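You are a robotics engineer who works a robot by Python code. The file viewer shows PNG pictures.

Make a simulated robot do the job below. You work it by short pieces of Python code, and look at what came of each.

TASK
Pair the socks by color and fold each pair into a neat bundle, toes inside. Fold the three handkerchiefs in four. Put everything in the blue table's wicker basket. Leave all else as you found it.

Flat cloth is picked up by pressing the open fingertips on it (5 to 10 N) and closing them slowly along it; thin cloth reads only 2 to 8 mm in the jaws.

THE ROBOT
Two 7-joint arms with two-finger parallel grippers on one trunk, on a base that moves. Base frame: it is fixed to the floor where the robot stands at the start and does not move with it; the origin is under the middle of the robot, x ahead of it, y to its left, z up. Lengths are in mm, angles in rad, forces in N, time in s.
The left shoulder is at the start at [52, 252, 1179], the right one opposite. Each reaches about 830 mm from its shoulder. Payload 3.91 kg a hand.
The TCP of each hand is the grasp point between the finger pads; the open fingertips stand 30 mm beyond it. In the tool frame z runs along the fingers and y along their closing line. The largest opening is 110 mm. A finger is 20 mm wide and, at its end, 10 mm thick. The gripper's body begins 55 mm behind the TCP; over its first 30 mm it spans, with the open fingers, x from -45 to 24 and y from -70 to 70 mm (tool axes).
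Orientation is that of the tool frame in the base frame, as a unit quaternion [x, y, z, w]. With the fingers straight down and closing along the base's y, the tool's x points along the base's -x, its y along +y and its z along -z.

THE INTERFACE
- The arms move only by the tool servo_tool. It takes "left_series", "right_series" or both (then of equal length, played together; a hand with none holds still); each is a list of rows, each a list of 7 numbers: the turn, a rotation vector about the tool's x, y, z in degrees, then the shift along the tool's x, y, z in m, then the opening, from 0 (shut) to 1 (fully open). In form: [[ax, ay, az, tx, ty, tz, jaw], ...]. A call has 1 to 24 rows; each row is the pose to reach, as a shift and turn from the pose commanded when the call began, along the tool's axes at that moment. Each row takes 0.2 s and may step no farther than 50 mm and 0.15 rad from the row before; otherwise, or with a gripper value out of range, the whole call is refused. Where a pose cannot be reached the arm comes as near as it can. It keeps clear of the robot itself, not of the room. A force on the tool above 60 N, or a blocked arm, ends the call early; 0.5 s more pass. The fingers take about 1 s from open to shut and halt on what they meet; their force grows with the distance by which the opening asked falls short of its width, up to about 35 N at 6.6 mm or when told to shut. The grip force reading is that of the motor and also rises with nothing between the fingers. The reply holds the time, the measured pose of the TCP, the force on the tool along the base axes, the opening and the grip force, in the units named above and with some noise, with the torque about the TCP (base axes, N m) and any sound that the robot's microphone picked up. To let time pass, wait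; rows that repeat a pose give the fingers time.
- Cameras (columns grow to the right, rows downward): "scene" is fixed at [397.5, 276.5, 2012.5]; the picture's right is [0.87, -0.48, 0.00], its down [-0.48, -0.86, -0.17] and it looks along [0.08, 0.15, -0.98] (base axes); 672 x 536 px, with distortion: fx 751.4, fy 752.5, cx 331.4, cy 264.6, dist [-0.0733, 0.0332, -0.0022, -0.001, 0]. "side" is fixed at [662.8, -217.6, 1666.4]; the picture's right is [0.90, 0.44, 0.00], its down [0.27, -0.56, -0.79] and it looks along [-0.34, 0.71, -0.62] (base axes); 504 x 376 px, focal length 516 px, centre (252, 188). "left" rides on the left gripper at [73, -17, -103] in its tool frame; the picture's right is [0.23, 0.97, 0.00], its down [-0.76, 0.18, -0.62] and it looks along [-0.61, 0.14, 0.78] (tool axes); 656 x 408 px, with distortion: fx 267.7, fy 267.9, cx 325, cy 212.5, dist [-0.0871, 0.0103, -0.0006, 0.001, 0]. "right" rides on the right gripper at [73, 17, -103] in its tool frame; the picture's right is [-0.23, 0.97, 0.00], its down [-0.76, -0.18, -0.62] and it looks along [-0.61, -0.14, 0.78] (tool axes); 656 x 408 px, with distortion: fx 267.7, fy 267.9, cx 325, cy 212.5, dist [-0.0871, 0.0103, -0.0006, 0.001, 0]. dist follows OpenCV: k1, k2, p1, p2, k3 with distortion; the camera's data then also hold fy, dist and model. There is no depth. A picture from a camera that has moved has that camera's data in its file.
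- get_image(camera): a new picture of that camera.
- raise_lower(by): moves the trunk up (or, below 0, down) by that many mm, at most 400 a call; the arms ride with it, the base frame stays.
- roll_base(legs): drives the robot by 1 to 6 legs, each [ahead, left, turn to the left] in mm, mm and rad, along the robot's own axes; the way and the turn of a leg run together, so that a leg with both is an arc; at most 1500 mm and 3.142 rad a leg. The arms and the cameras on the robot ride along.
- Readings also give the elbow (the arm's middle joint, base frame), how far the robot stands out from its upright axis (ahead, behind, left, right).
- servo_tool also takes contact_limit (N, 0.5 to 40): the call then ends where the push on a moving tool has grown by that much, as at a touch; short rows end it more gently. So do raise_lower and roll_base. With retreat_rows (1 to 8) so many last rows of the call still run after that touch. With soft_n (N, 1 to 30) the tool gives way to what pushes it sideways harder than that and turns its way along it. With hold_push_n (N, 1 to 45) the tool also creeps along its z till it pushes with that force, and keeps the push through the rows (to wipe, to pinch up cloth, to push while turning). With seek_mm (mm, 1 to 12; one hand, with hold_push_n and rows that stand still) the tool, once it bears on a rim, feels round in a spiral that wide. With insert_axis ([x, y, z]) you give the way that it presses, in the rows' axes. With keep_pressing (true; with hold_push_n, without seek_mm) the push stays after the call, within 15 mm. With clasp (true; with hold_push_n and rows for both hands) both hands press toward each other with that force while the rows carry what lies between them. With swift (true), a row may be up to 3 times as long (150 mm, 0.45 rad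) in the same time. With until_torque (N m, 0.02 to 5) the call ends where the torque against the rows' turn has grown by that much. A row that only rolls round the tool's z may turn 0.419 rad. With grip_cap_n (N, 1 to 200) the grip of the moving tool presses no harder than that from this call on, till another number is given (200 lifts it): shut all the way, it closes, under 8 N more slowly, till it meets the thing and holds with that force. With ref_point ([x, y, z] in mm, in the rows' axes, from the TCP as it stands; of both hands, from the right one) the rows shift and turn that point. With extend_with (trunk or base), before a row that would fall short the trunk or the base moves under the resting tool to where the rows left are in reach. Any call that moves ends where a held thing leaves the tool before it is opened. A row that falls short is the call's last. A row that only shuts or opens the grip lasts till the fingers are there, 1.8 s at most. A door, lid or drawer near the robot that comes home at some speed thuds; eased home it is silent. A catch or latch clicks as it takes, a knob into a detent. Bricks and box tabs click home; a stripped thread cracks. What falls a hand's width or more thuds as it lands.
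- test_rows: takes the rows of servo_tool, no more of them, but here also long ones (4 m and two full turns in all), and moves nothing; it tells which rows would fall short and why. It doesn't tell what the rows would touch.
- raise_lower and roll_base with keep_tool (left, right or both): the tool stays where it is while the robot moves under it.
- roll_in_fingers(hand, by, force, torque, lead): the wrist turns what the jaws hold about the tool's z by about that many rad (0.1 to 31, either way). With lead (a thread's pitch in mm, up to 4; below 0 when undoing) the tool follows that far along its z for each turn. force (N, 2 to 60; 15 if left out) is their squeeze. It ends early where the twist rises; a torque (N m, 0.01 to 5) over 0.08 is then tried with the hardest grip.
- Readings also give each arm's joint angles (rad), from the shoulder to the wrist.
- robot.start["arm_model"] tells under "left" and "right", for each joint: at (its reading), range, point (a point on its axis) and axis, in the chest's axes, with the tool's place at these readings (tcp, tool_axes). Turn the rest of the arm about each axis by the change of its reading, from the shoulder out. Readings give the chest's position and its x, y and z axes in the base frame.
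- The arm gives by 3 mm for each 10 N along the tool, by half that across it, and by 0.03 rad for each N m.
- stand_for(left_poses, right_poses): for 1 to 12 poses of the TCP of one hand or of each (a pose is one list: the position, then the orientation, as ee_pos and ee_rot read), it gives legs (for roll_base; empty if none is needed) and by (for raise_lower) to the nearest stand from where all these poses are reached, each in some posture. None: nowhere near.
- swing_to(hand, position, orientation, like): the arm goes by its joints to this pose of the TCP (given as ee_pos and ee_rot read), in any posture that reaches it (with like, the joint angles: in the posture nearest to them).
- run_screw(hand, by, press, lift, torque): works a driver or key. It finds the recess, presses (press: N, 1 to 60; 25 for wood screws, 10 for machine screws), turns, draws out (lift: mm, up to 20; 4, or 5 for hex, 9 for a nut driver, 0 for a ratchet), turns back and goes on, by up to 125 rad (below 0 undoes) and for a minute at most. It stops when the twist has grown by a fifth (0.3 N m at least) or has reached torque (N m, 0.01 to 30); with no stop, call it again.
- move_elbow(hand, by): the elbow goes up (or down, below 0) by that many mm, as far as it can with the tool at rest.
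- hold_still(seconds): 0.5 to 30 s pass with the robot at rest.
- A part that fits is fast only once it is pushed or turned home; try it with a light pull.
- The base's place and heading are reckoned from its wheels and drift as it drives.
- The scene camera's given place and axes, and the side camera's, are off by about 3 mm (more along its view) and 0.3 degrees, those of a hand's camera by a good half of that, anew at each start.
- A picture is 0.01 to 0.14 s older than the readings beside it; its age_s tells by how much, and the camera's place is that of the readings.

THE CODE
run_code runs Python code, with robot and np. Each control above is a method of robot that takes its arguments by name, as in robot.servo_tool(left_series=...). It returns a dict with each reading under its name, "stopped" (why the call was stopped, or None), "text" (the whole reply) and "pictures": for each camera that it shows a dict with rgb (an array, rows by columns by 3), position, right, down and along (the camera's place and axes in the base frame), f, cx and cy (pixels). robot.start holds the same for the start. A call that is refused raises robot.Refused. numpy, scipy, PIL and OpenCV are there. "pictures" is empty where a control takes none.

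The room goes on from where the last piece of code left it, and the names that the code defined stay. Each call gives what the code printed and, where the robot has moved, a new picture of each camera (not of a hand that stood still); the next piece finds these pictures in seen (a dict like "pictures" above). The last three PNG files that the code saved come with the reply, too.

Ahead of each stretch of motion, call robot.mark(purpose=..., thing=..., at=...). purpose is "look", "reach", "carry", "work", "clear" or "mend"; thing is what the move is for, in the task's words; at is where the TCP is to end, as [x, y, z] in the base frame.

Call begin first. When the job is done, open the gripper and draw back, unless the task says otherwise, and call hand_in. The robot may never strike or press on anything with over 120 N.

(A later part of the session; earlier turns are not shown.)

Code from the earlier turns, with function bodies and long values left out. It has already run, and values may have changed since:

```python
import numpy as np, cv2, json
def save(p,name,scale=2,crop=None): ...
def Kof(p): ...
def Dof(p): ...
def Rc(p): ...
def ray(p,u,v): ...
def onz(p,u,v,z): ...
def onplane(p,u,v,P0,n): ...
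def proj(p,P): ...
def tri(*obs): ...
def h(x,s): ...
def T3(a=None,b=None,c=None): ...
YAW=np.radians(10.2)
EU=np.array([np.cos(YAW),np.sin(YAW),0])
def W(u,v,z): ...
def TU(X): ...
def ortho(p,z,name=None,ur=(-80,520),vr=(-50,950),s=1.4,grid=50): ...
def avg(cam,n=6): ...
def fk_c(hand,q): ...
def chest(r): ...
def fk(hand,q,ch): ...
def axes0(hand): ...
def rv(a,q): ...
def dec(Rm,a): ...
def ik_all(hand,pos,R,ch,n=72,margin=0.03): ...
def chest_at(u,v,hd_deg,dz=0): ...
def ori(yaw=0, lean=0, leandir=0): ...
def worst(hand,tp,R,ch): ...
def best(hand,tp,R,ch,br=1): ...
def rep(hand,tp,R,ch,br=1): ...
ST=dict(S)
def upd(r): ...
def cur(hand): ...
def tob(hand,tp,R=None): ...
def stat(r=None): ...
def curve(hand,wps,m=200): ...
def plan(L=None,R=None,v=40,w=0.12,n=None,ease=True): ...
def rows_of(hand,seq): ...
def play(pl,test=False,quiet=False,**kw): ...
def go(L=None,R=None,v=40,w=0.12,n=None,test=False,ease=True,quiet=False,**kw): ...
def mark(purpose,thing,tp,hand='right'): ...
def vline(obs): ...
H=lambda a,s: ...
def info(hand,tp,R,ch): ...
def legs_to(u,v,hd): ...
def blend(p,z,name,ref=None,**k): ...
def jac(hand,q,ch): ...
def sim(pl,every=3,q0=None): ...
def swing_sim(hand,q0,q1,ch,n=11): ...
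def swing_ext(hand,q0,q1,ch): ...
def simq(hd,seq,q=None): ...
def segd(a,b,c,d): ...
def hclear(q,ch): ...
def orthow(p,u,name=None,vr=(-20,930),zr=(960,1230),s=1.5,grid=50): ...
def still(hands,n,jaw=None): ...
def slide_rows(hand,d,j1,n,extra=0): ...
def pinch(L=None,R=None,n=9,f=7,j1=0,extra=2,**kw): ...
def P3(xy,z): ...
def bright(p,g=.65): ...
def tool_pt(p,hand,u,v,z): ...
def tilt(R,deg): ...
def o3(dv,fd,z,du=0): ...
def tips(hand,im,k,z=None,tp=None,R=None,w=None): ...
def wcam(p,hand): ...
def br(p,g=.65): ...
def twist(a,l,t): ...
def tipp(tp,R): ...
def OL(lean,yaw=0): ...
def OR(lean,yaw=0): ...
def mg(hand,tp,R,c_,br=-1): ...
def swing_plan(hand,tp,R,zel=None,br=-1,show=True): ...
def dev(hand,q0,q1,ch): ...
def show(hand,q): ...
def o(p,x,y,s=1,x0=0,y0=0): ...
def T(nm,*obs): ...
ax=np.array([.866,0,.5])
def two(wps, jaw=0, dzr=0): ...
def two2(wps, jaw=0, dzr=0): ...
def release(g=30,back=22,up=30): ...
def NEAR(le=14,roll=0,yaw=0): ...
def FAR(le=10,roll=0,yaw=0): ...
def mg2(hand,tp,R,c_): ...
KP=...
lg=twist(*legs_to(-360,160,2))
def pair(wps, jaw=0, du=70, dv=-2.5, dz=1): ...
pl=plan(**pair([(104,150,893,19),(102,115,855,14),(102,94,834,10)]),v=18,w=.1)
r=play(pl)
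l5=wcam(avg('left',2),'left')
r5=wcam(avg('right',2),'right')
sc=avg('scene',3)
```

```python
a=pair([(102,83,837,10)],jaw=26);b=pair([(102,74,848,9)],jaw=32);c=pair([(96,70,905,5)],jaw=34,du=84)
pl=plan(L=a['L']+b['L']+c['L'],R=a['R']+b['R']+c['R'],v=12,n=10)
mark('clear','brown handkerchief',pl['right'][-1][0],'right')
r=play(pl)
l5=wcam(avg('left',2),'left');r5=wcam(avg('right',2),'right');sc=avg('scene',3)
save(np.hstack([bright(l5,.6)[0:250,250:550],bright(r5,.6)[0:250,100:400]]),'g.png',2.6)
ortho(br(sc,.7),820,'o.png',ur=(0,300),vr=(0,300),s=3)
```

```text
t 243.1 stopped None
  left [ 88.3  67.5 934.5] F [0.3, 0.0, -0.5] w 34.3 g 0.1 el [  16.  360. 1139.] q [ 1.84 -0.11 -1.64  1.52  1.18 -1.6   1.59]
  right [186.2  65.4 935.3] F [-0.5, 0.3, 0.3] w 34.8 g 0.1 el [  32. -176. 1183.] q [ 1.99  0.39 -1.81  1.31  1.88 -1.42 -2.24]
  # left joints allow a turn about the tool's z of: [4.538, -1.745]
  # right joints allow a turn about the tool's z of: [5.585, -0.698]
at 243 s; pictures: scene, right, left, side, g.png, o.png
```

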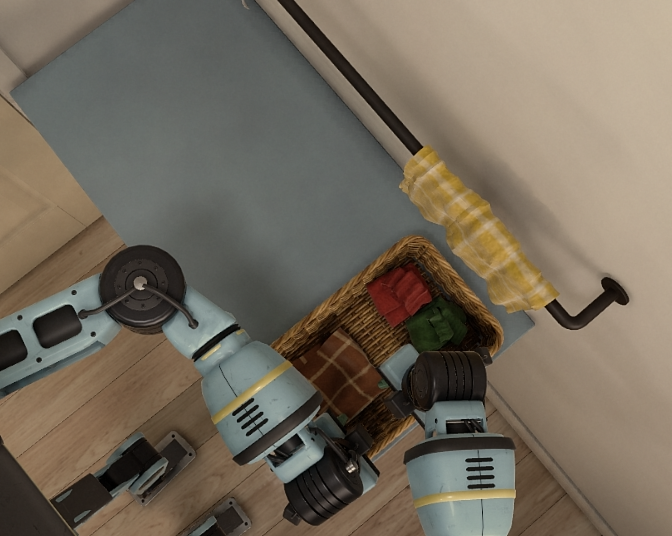

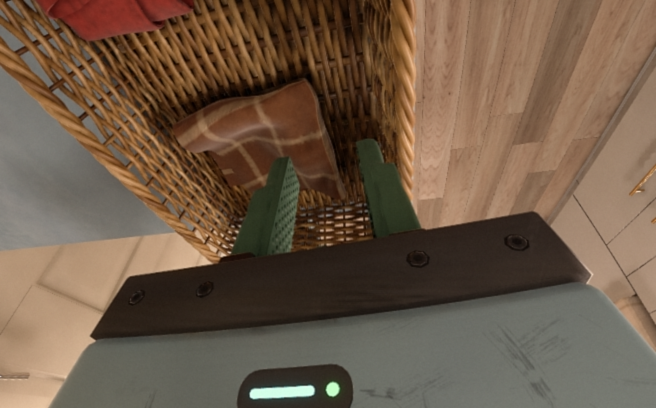

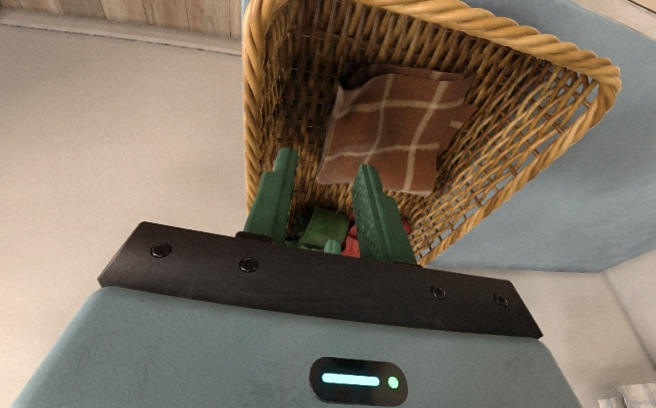

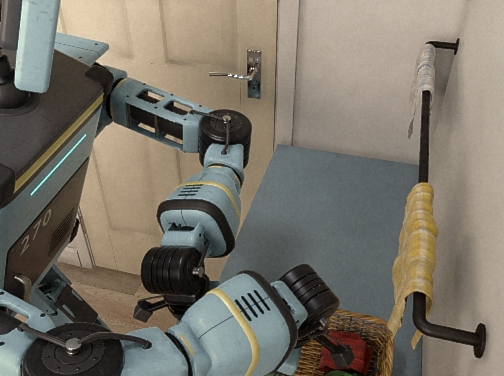

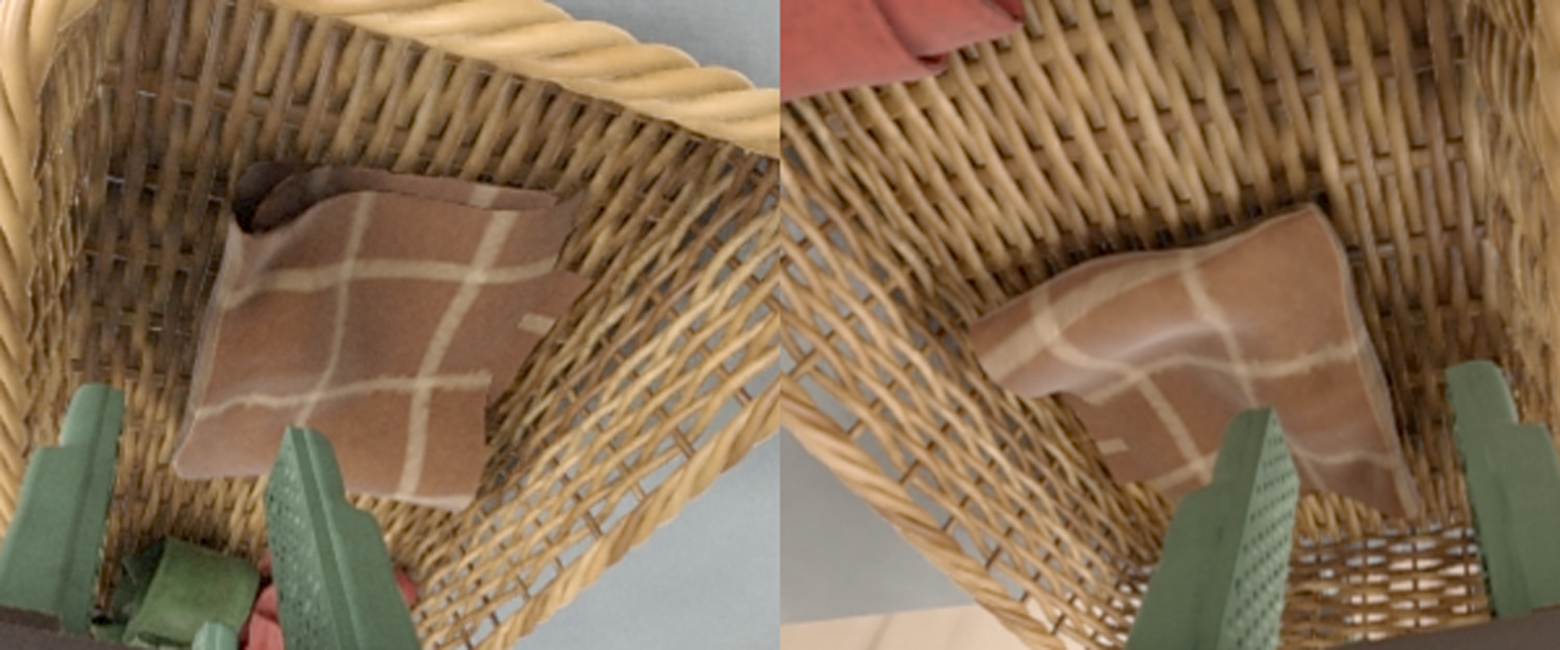

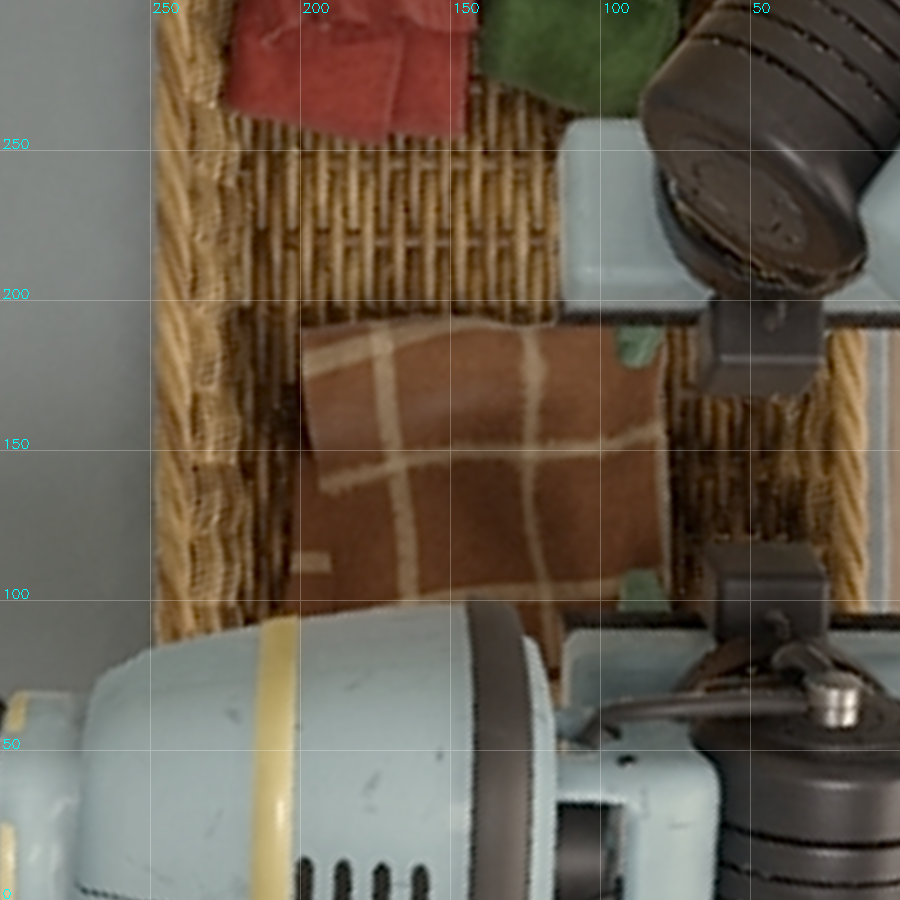

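```python
sc=avg('scene',5);sd=avg('side',4)
ortho(br(sc,.9),1045,'o.png',ur=(310,430),vr=(20,320),s=4.5,grid=20)
save(br(sd,.9),'sd.png',6,(360,170,490,370))
L=[(tipp((95,150,940),ori(-40,25,0)),ori(-40,25,0),45),(tipp((200,235,985),OL(62)),OL(62),52),((278,262,1024),OL(110),56)]
R=[(tipp((200,55,950),ori(135,15,0)),ori(135,15,0),45),(tipp((255,62,990),OR(60)),OR(60),52),((280,74,1030),OR(112),56)]
pl=plan(L=L,R=R,v=45,w=.14);play(pl,test=True);sim(pl,5)
```

```text
22 rows: every row is in reach
left 0 [ 87.  75. 937.] err 0.0 el [  18.  367. 1147.] wr [  32.   60. 1119.] [ 1.87 -0.09 -1.66  1.57  1.19 -1.58  1.56]
left 5 [ 82. 139. 963.] err 0.0 el [  22.  438. 1193.] wr [   5.  135. 1137.] [ 2.01  0.12 -1.75  1.89  1.16 -1.48  1.18]
left 10 [117. 200. 984.] err 0.0 el [  14.  473. 1230.] wr [ -15.  186. 1120.] [ 2.14  0.23 -1.93  2.08  0.84 -1.51  0.82]
left 15 [ 191.  242. 1004.] err 0.0 el [   5.  521. 1196.] wr [  11.  242. 1065.] [ 2.05  0.37 -2.05  2.06  0.2  -1.51  0.43]
left 20 [ 271.  261. 1022.] err 0.0 el [  -9.  526. 1092.] wr [ 89. 261. 967.] [ 1.71  0.39 -1.9   1.65 -0.66 -1.46  0.45]
left 21 [ 278.  262. 1024.] err 0.0 el [ -13.  524. 1078.] wr [ 99. 262. 959.] [ 1.66  0.39 -1.85  1.6  -0.75 -1.43  0.45]
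right 0 [186.  64. 940.] err 0.0 el [  29. -186. 1181.] wr [ 223.   48. 1126.] [ 1.98  0.42 -1.77  1.36  1.83 -1.41 -2.14]
right 5 [191.  55. 974.] err 0.0 el [  16. -221. 1195.] wr [ 158.   50. 1160.] [ 2.02  0.53 -1.72  1.69  1.44 -1.35 -1.26]
right 10 [207.  57. 993.] err 0.0 el [   3. -249. 1168.] wr [  94.   45. 1142.] [ 1.92  0.62 -1.65  1.95  0.85 -1.3  -0.49]
right 15 [ 237.   64. 1010.] err 0.0 el [   2. -235. 1108.] wr [  63.   66. 1074.] [ 1.72  0.57 -1.62  1.98  0.08 -1.44  0.05]
right 20 [ 276.   73. 1028.] err 0.0 el [  -9. -203. 1041.] wr [101.  75. 967.] [ 1.5   0.47 -1.61  1.66 -0.82 -1.37  0.29]
right 21 [ 280.   74. 1030.] err 0.0 el [ -11. -198. 1033.] wr [109.  76. 959.] [ 1.47  0.45 -1.58  1.61 -0.91 -1.36  0.31]
at 243 s; pictures: scene, side, o.png, sd.png
```

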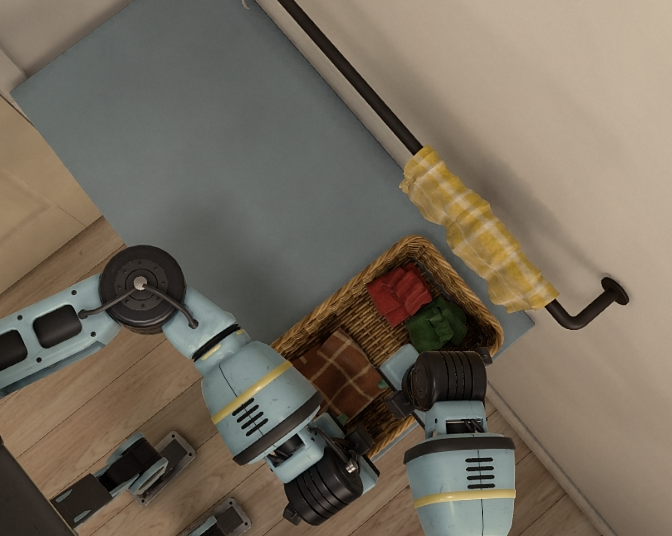

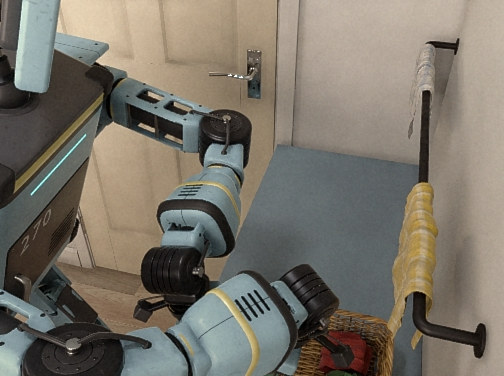

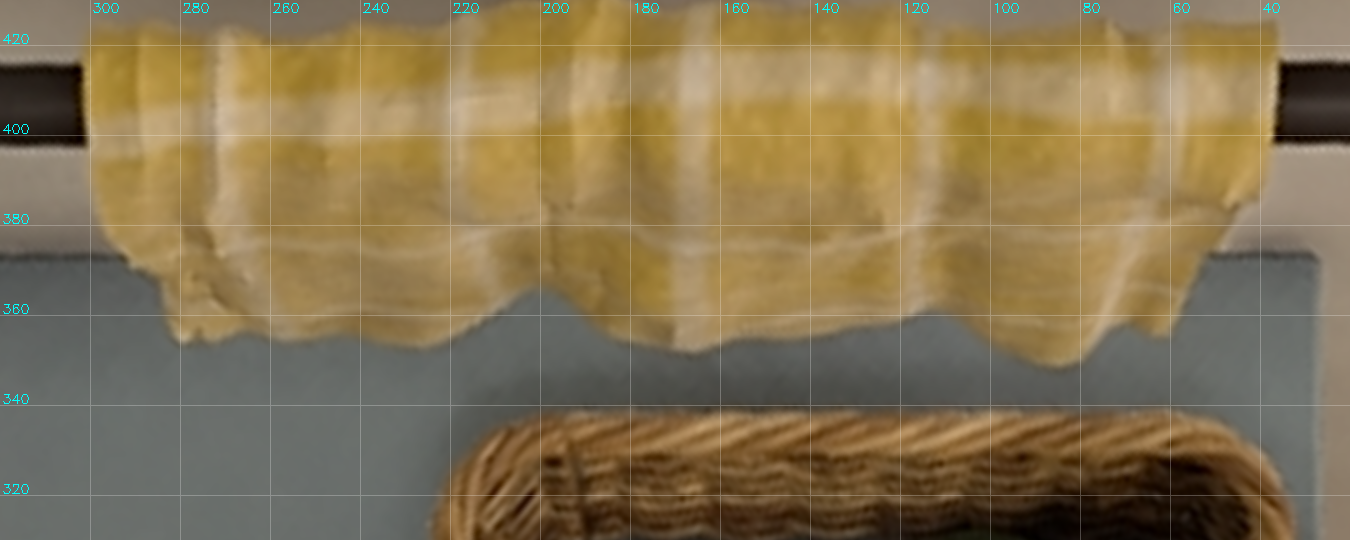

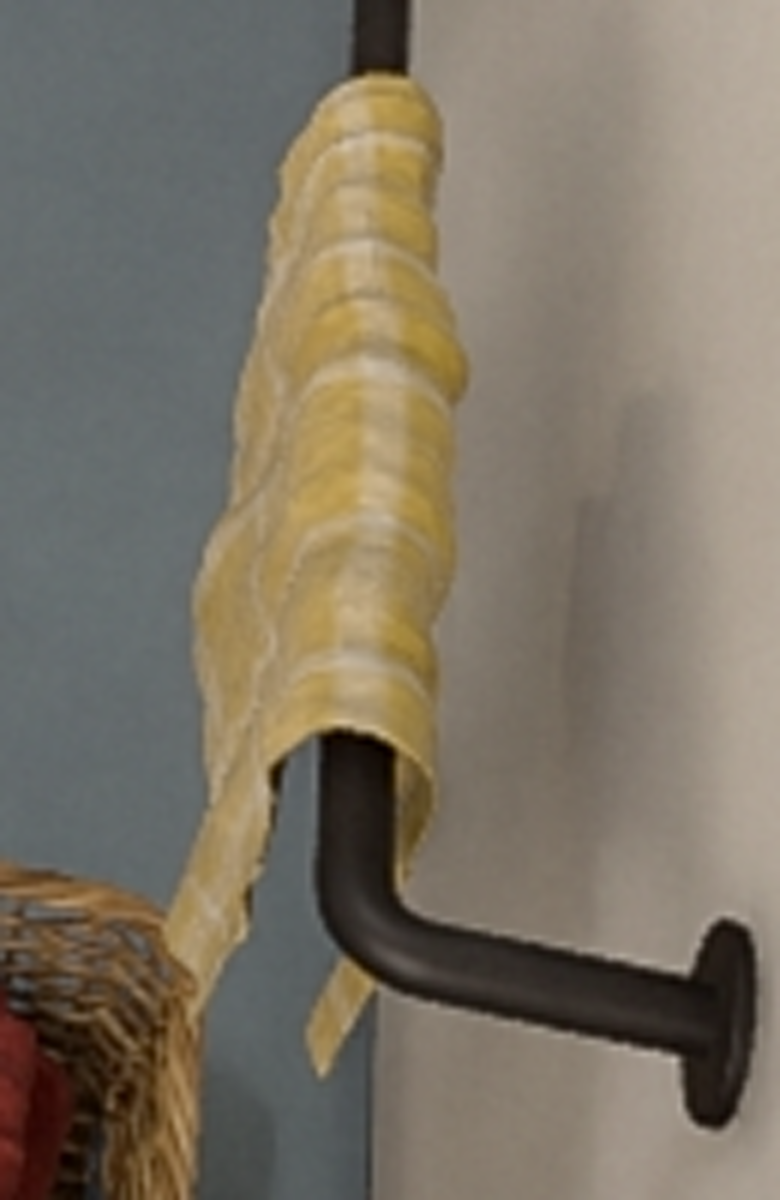

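```python
L=[(tipp((100,150,940),ori(-40,25,0)),ori(-40,25,0),45),(tipp((215,238,985),OL(62)),OL(62),52),((276,267,1022),OL(110),56)]
R=[(tipp((205,55,950),ori(135,15,0)),ori(135,15,0),45),(tipp((255,62,990),OR(60)),OR(60),52),((278,74,1028),OR(112),56)]
pl=plan(L=L,R=R,v=45,w=.14)
mark('reach','yellow handkerchief',(278,74,1028),'right')
r=play(pl)
lB=wcam(avg('left',4),'left');rB=wcam(avg('right',4),'right');sc=avg('scene',4)
save(np.hstack([bright(lB,1)[20:240,260:460],bright(rB,1)[20:240,190:390]]),'g.png',4)
```

```text
t 247.8 stopped None
  left [ 275.1  267.  1022.3] F [0.1, -0.3, -0.6] w 55.2 g 0.1 el [   7.  503. 1136.] q [ 1.87  0.31 -2.16  1.61 -0.55 -1.58  0.65]
  right [ 278.6   73.7 1028.1] F [-0.9, 0.4, -0.3] w 56.9 g 0.1 el [  30. -168. 1131.] q [ 1.85  0.35 -2.13  1.62 -0.57 -1.63  0.61]
  # left joints allow a turn about the tool's z of: [3.84, -2.793]
  # right joints allow a turn about the tool's z of: [2.793, -3.84]
at 248 s; pictures: scene, right, left, side, g.png
```

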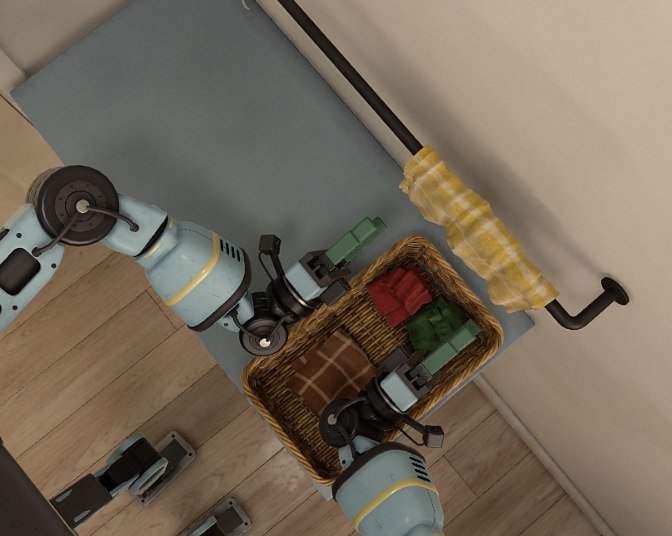

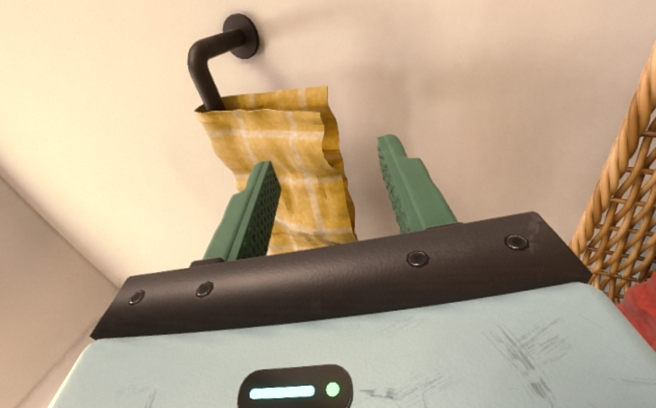

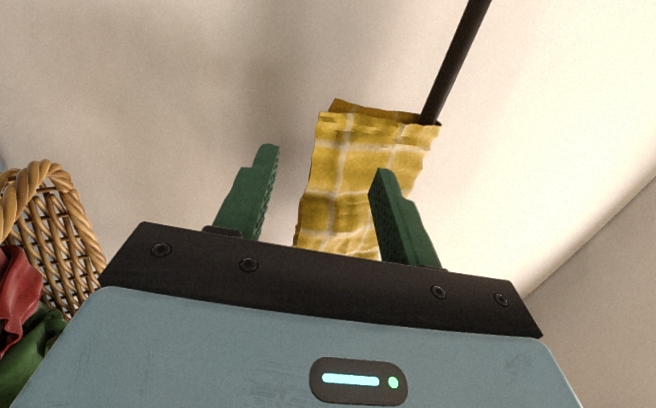

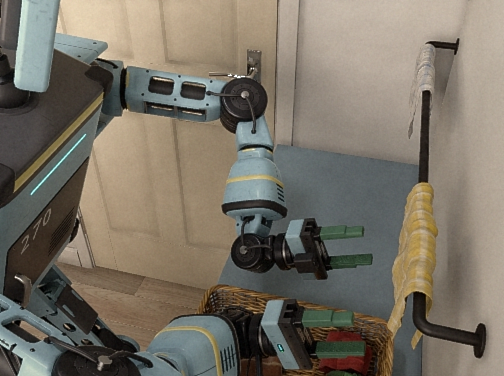

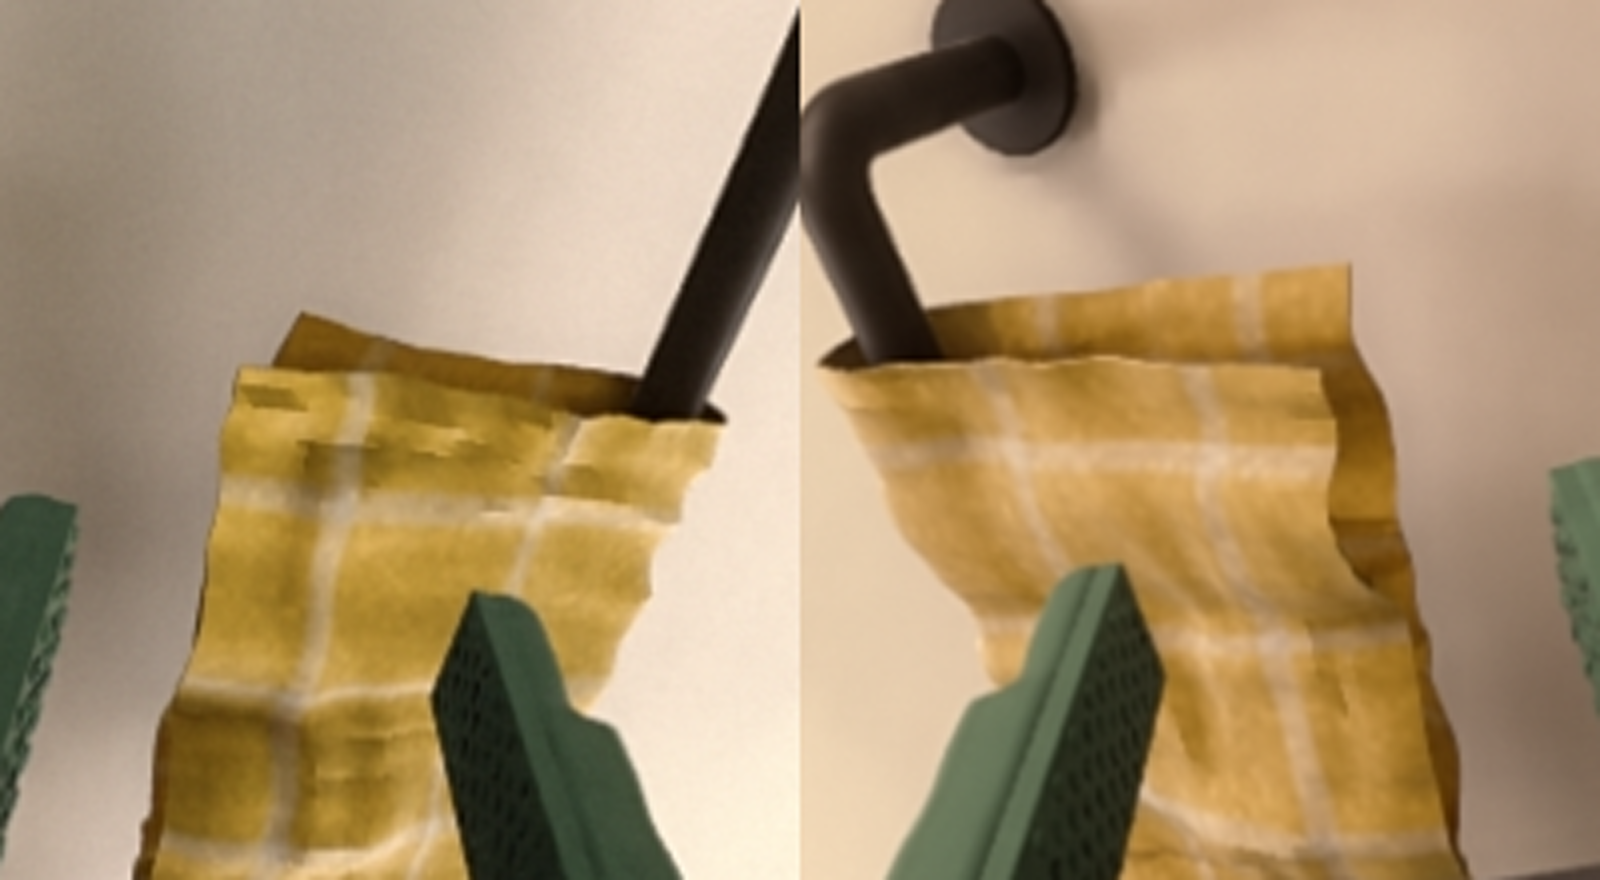

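```python
def scpx(u,v,z): 
    q=proj(sc,W(u,v,z))[0];return (sc,q[0],q[1])
T('L corner',o(lB,238,367,4,260,20),scpx(354.5,281.5,1045))
T('L stripe',o(lB,219,490,4,260,20),scpx(354.5,256,1045))
T('R corner',o(rB,520,368,4,190,20),scpx(355.5,60,1045))
T('R stripe',o(rB,533,462,4,190,20),scpx(352.5,77,1045))
for u in(350,355,360):
    print(u,[TU(onplane(*x,W(u,0,0),EU)).round(1) for x in(o(lB,238,367,4,260,20),o(lB,219,490,4,260,20),o(rB,520,368,4,190,20),o(rB,533,462,4,190,20))])
im=cv2.resize(bright(sc,.8)[200:380,320:500],None,fx=5,fy=5,interpolation=cv2.INTER_CUBIC)
for hd in('left','right'):
    p,R=cur(hd);w=ST[hd+'_width']
    for x in(-10,10):
        for y in(-w/2,w/2):
            q=proj(sc,W(*p)+R@[x,y,30])[0];cv2.circle(im,(int((q[0]-320+.5)*5),int((q[1]-200+.5)*5)),3,(255,255,0),-1)
save(im,'sc.png',1)
```

```text
L corner [ 355.   281.7 1042.6] [0.4, 0.4]
L stripe [ 355.2  257.2 1044.1] [1.0, 1.0]
R corner [ 352.7   59.4 1057.9] [1.6, 1.6]
R stripe [ 349.9   75.8 1058.5] [2.0, 2.0]
350 [array([ 350. ,  283. , 1040.4]), array([ 350. ,  260.7, 1041.9]), array([ 350. ,   56.8, 1056.5]), array([ 350. ,   73.7, 1058.5])]
355 [array([ 355. ,  281.3, 1042.5]), array([ 355. ,  258.3, 1044.1]), array([ 355. ,   58.5, 1059.1]), array([ 355. ,   75.9, 1061.1])]
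360 [array([ 360. ,  279.6, 1044.6]), array([ 360. ,  255.9, 1046.2]), array([ 360. ,   60.3, 1061.7]), array([ 360. ,   78.2, 1063.7])]
at 248 s; pictures: sc.png
```

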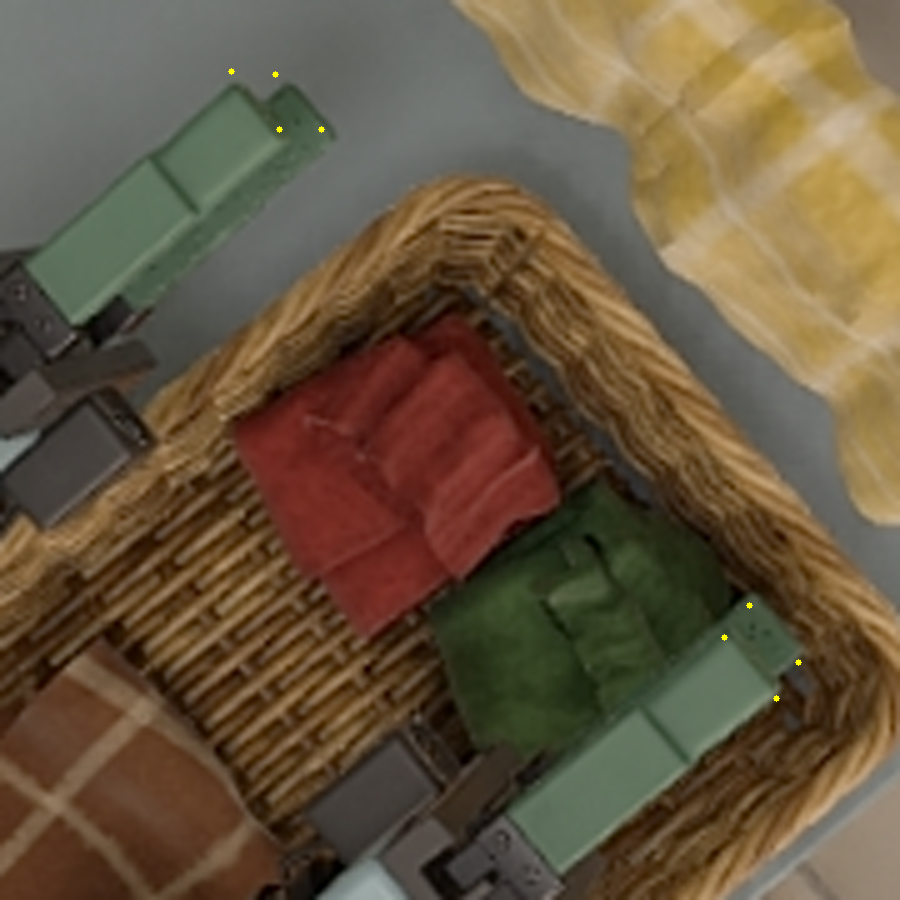

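```python
FL=np.array([355,269,1043.]);FR=np.array([351.5,72.5,1058.])
pL=FL+[-18,0,13];pR=FR+[-18,0,13]
pl=plan(L=[(pL-36*ax-[0,0,3],OL(117),56),(pL,OL(120),56)],R=[(pR-36*ax-[0,0,3],OR(117),56),(pR,OR(120),56)],v=20)
play(pl,test=True)
mark('reach','yellow handkerchief',pR,'right')
r=play(pl)
l1=wcam(avg('left',4),'left');r1=wcam(avg('right',4),'right')
save(np.hstack([bright(l1,1)[60:260,230:430],bright(r1,1)[60:260,220:420]]),'g.png',4)
```

```text
5 rows: every row is in reach
t 249.3 stopped None
  left [ 337.   269.6 1055.4] F [-0.1, -0.4, -0.9] w 55.2 g 0.1 el [  14.  473. 1129.] q [ 1.85  0.22 -2.13  1.27 -0.66 -1.48  0.77]
  right [ 333.1   73.7 1070.8] F [-0.5, 0.0, 0.0] w 56.9 g 0.0 el [  36. -146. 1140.] q [ 1.88  0.28 -2.12  1.36 -0.62 -1.53  0.7 ]
  # left joints allow a turn about the tool's z of: [4.014, -2.443]
  # right joints allow a turn about the tool's z of: [2.618, -4.014]
at 249 s; pictures: scene, right, left, side, g.png
```

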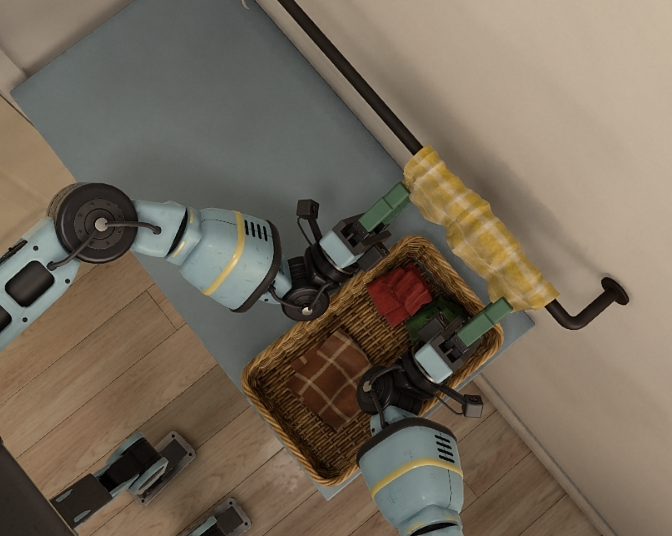

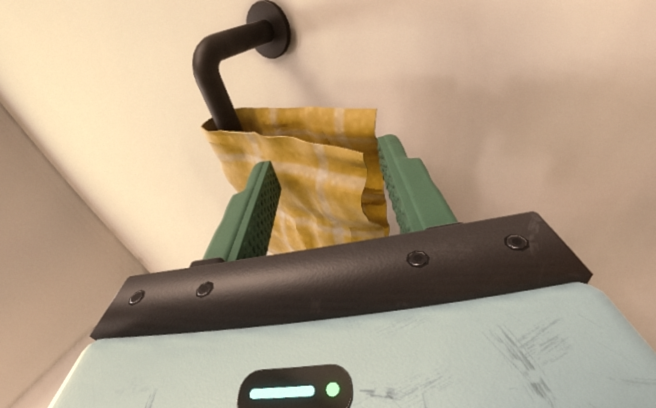

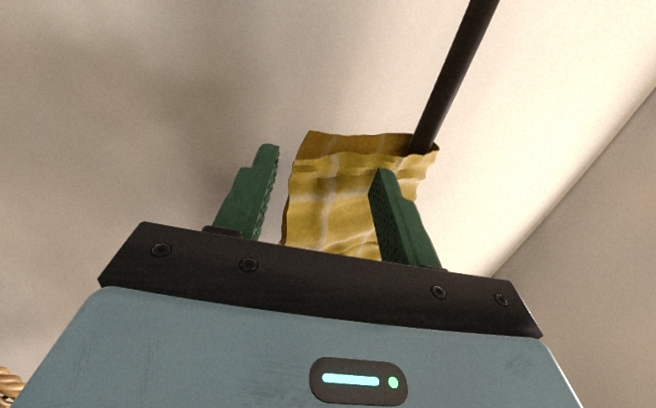

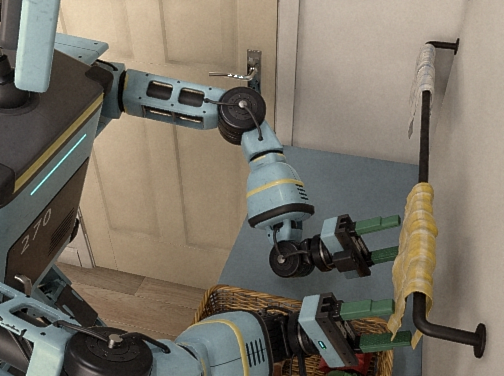

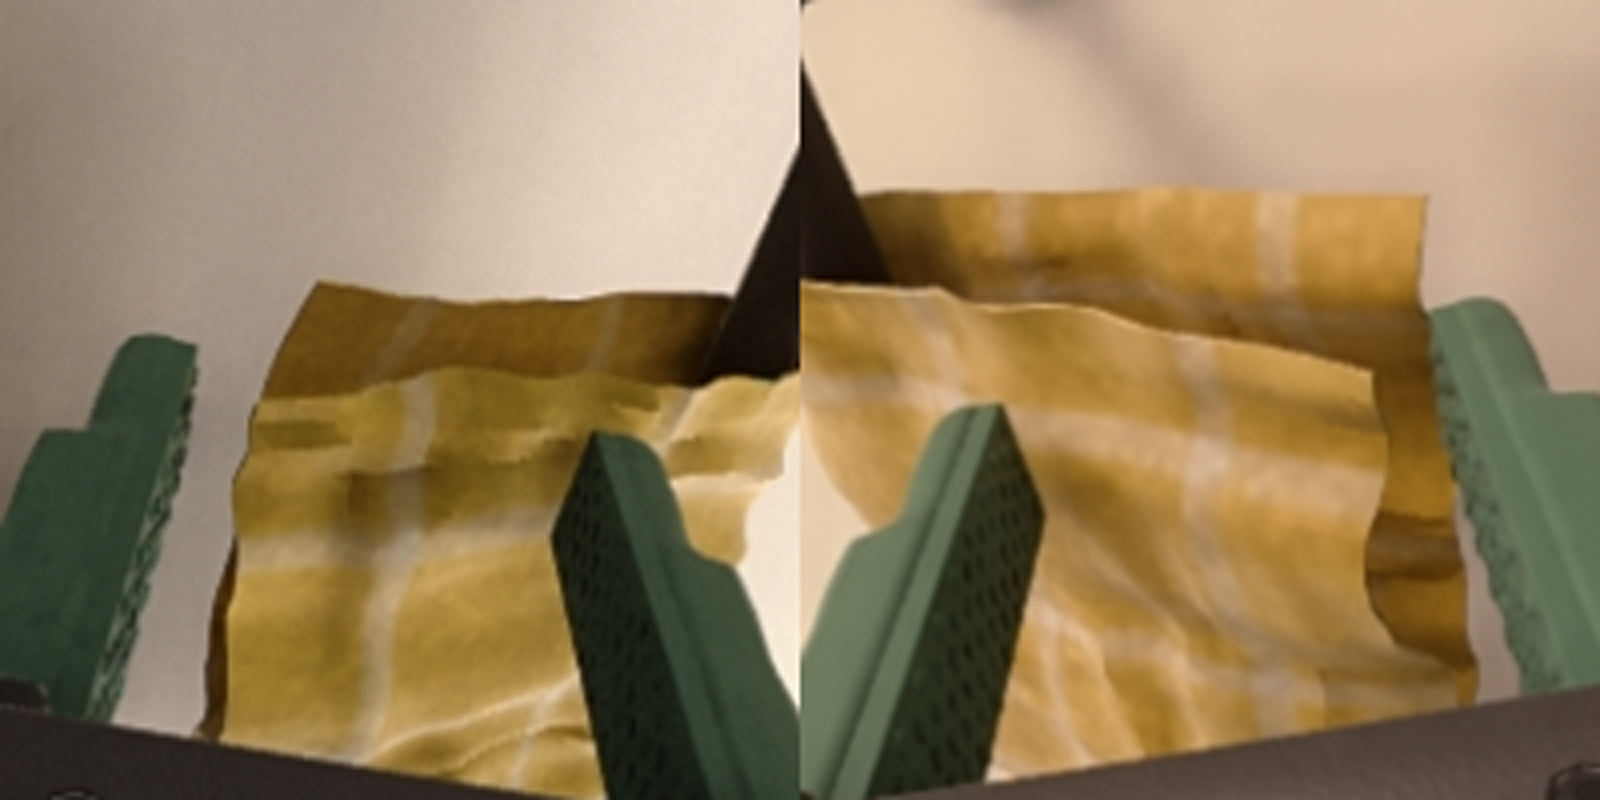

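```python
T('L corner',o(lB,238,367,4,260,20),o(l1,257,402,4,230,60))
T('L stripe',o(lB,219,490,4,260,20),o(l1,238,553,4,230,60))
T('L cross',o(lB,340,497,4,260,20),o(l1,402,542,4,230,60))
T('L back',o(lB,303,313,4,260,20),o(l1,319,281,4,230,60))
T('R corner',o(rB,520,368,4,190,20),o(r1,573,371,4,220,60))
T('R stripe',o(rB,533,462,4,190,20),o(r1,582,495,4,220,60))
T('R cross',o(rB,410,455,4,190,20),o(r1,405,462,4,220,60))
T('R back',o(rB,551,264,4,190,20),o(r1,627,196,4,220,60))
for hd in('left','right'):
    p,R=cur(hd);print(hd,[TU(W(*p)+R@[0,s*28,30]).round() for s in(1,-1)])
```

```text
L corner [ 354.9  281.7 1043.2] [0.8, 0.8]
L stripe [ 357.7  257.2 1046. ] [0.8, 0.8]
L cross [ 350.8  260.7 1067.2] [0.6, 0.6]
L back [ 381.6  284.5 1065.1] [0.4, 0.4]
R corner [ 350.    56.7 1056.3] [0.2, 0.2]
R stripe [ 349.3   73.3 1057.6] [0.4, 0.4]
R cross [ 347.1   69.5 1080.7] [0.2, 0.2]
R back [ 381.7   48.9 1061.3] [0.1, 0.1]
left [array([ 349.,  270., 1095.]), array([ 377.,  270., 1046.])]
right [array([ 373.,   74., 1062.]), array([ 345.,   74., 1110.])]
at 249 s; pictures: none, as the robot has not moved
```

```python
r=pinch(L=(-8,0,0),R=(-10,0,0),n=6,f=0,extra=2)
l2=wcam(avg('left',3),'left');r2=wcam(avg('right',3),'right')
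save(np.hstack([bright(l2,.8)[100:220,280:400],bright(r2,.8)[100:220,256:376]]),'g.png',6)
wp=[(305,173,1130,99,92),(185,188,1145,102,60),(60,205,1100,104,35)]
pl=plan(**two(wp,dzr=8),v=35);play(pl,test=True)
```

```text
t 251.0 stopped None
  left [ 329.5  269.6 1056. ] F [0.1, -0.4, -0.7] w 1.7 g 35.0 el [  14.  476. 1133.] q [ 1.87  0.22 -2.15  1.32 -0.65 -1.5   0.76]
  right [ 323.2   73.6 1070.8] F [-0.5, 0.2, -0.2] w 1.9 g 35.0 el [  35. -151. 1141.] q [ 1.88  0.3  -2.12  1.42 -0.63 -1.56  0.68]
  # left joints allow a turn about the tool's z of: [4.014, -2.443]
  # right joints allow a turn about the tool's z of: [2.618, -3.84]
14 rows: every row is in reach
at 251 s; pictures: scene, right, left, side, g.png
```

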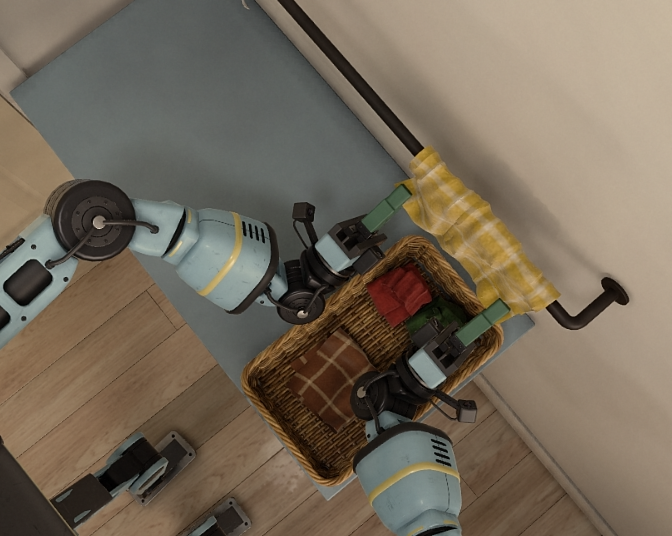

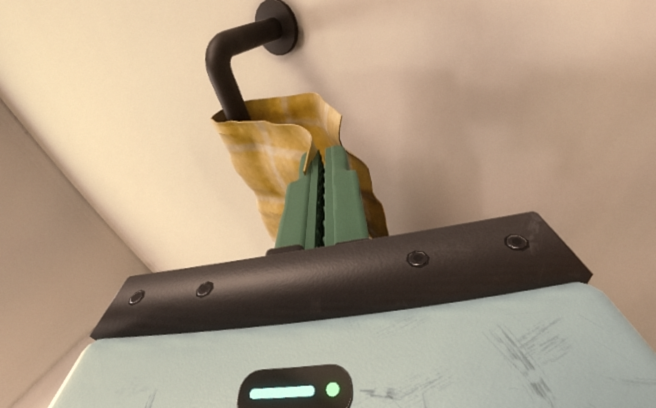

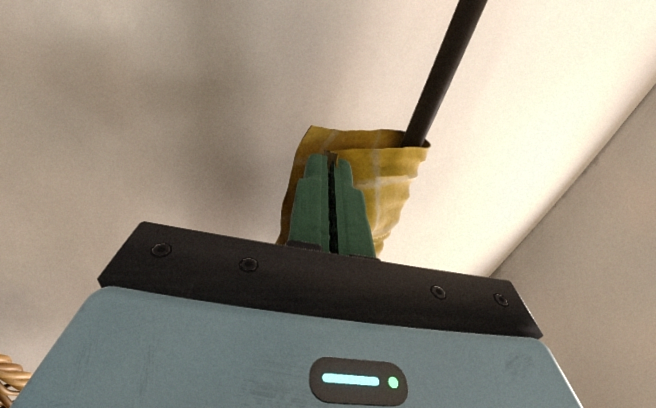

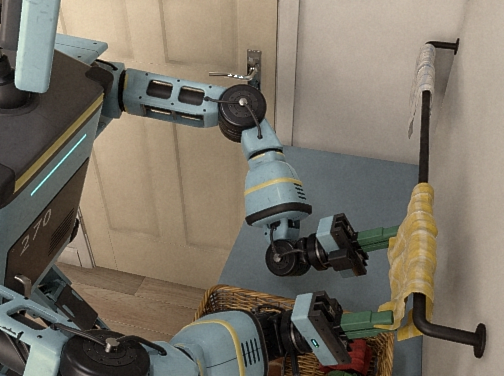

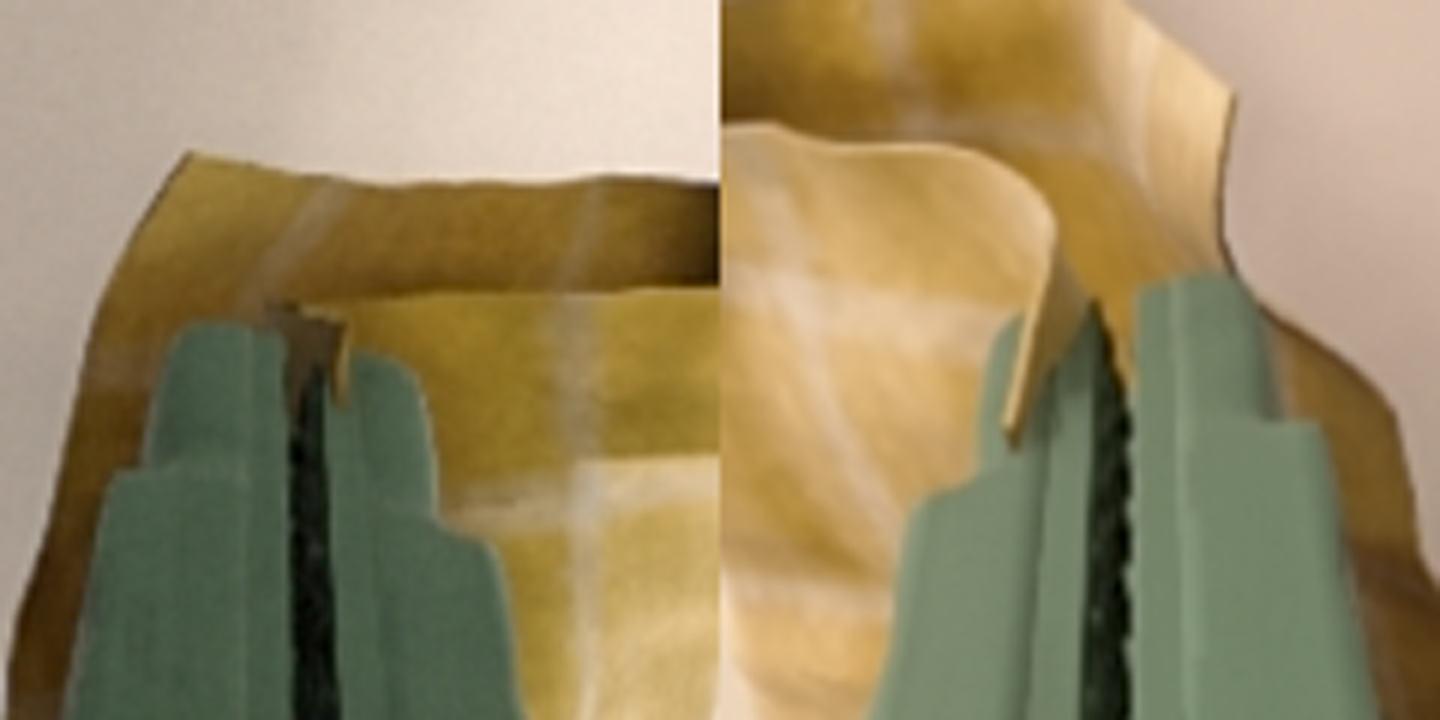

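```python
mark('carry','yellow handkerchief',pl['right'][-1][0],'right')
r=play(pl)
```

```text
t 254.3 stopped None
  left [  42.3  308.7 1124.3] F [-0.2, -0.1, -0.5] w 1.7 g 35.3 el [ -79.  616. 1308.] q [ 2.46  0.71 -1.68  2.42  1.38 -1.49  0.12]
  right [  42.6  100.8 1132.9] F [-0.8, 0.1, 0.4] w 1.9 g 35.3 el [   5. -198. 1292.] q [ 2.32  0.46 -1.51  2.29  1.39 -1.7   0.27]
  # left joints allow a turn about the tool's z of: [3.142, -2.967]
  # right joints allow a turn about the tool's z of: [2.793, -3.316]
at 255 s; pictures: scene, right, left, side
```

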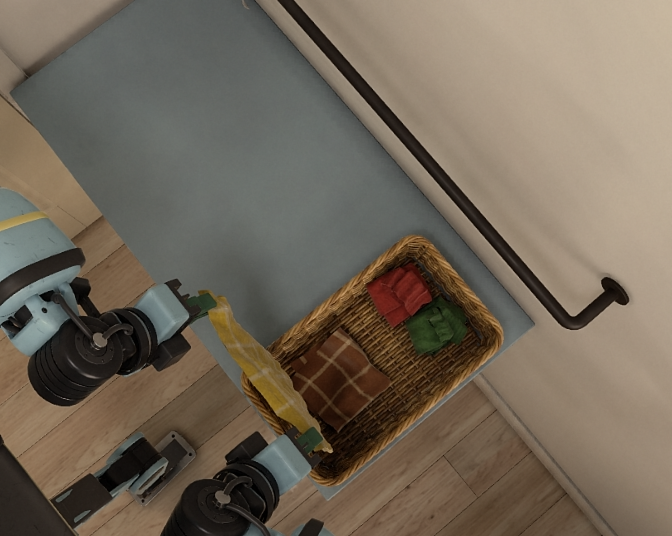

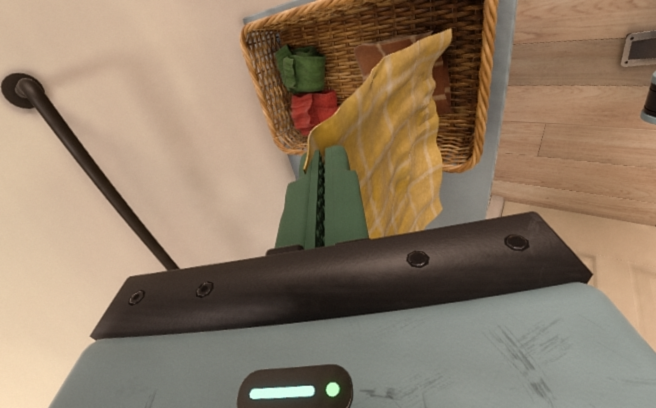

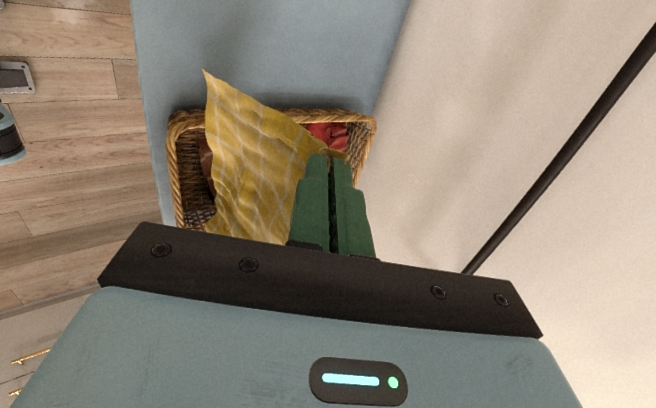

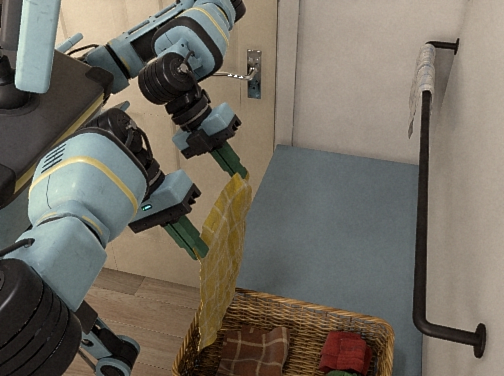

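```python
mark('carry','yellow handkerchief',(10,290,1133),'right')
lg=twist(*legs_to(-395,312,7));print(lg)
r=upd(robot.roll_base(legs=[lg]));stat(r)
print(TU(np.r_[ST['robot x, y, heading'][:2],0]),np.degrees(ST['robot x, y, heading'][2]-YAW))
```

```text
[-29.94606059166506, 156.82418655240414, 0.07619663134302465]
t 258.1 stopped None
  left [ -12.8  492.9 1123.8] F [-0.1, -0.1, -0.6] w 1.7 g 35.1 el [-156.  790. 1308.] q [ 2.46  0.71 -1.68  2.42  1.38 -1.49  0.12]
  right [   3.5  285.8 1133.1] F [-0.6, -0.2, 0.4] w 1.9 g 34.4 el [ -12.  -16. 1292.] q [ 2.32  0.46 -1.51  2.29  1.38 -1.7   0.27]
[-393.64203035  314.9861615     0.        ] 6.4730718383069545
at 258 s; pictures: scene, right, left, side
```

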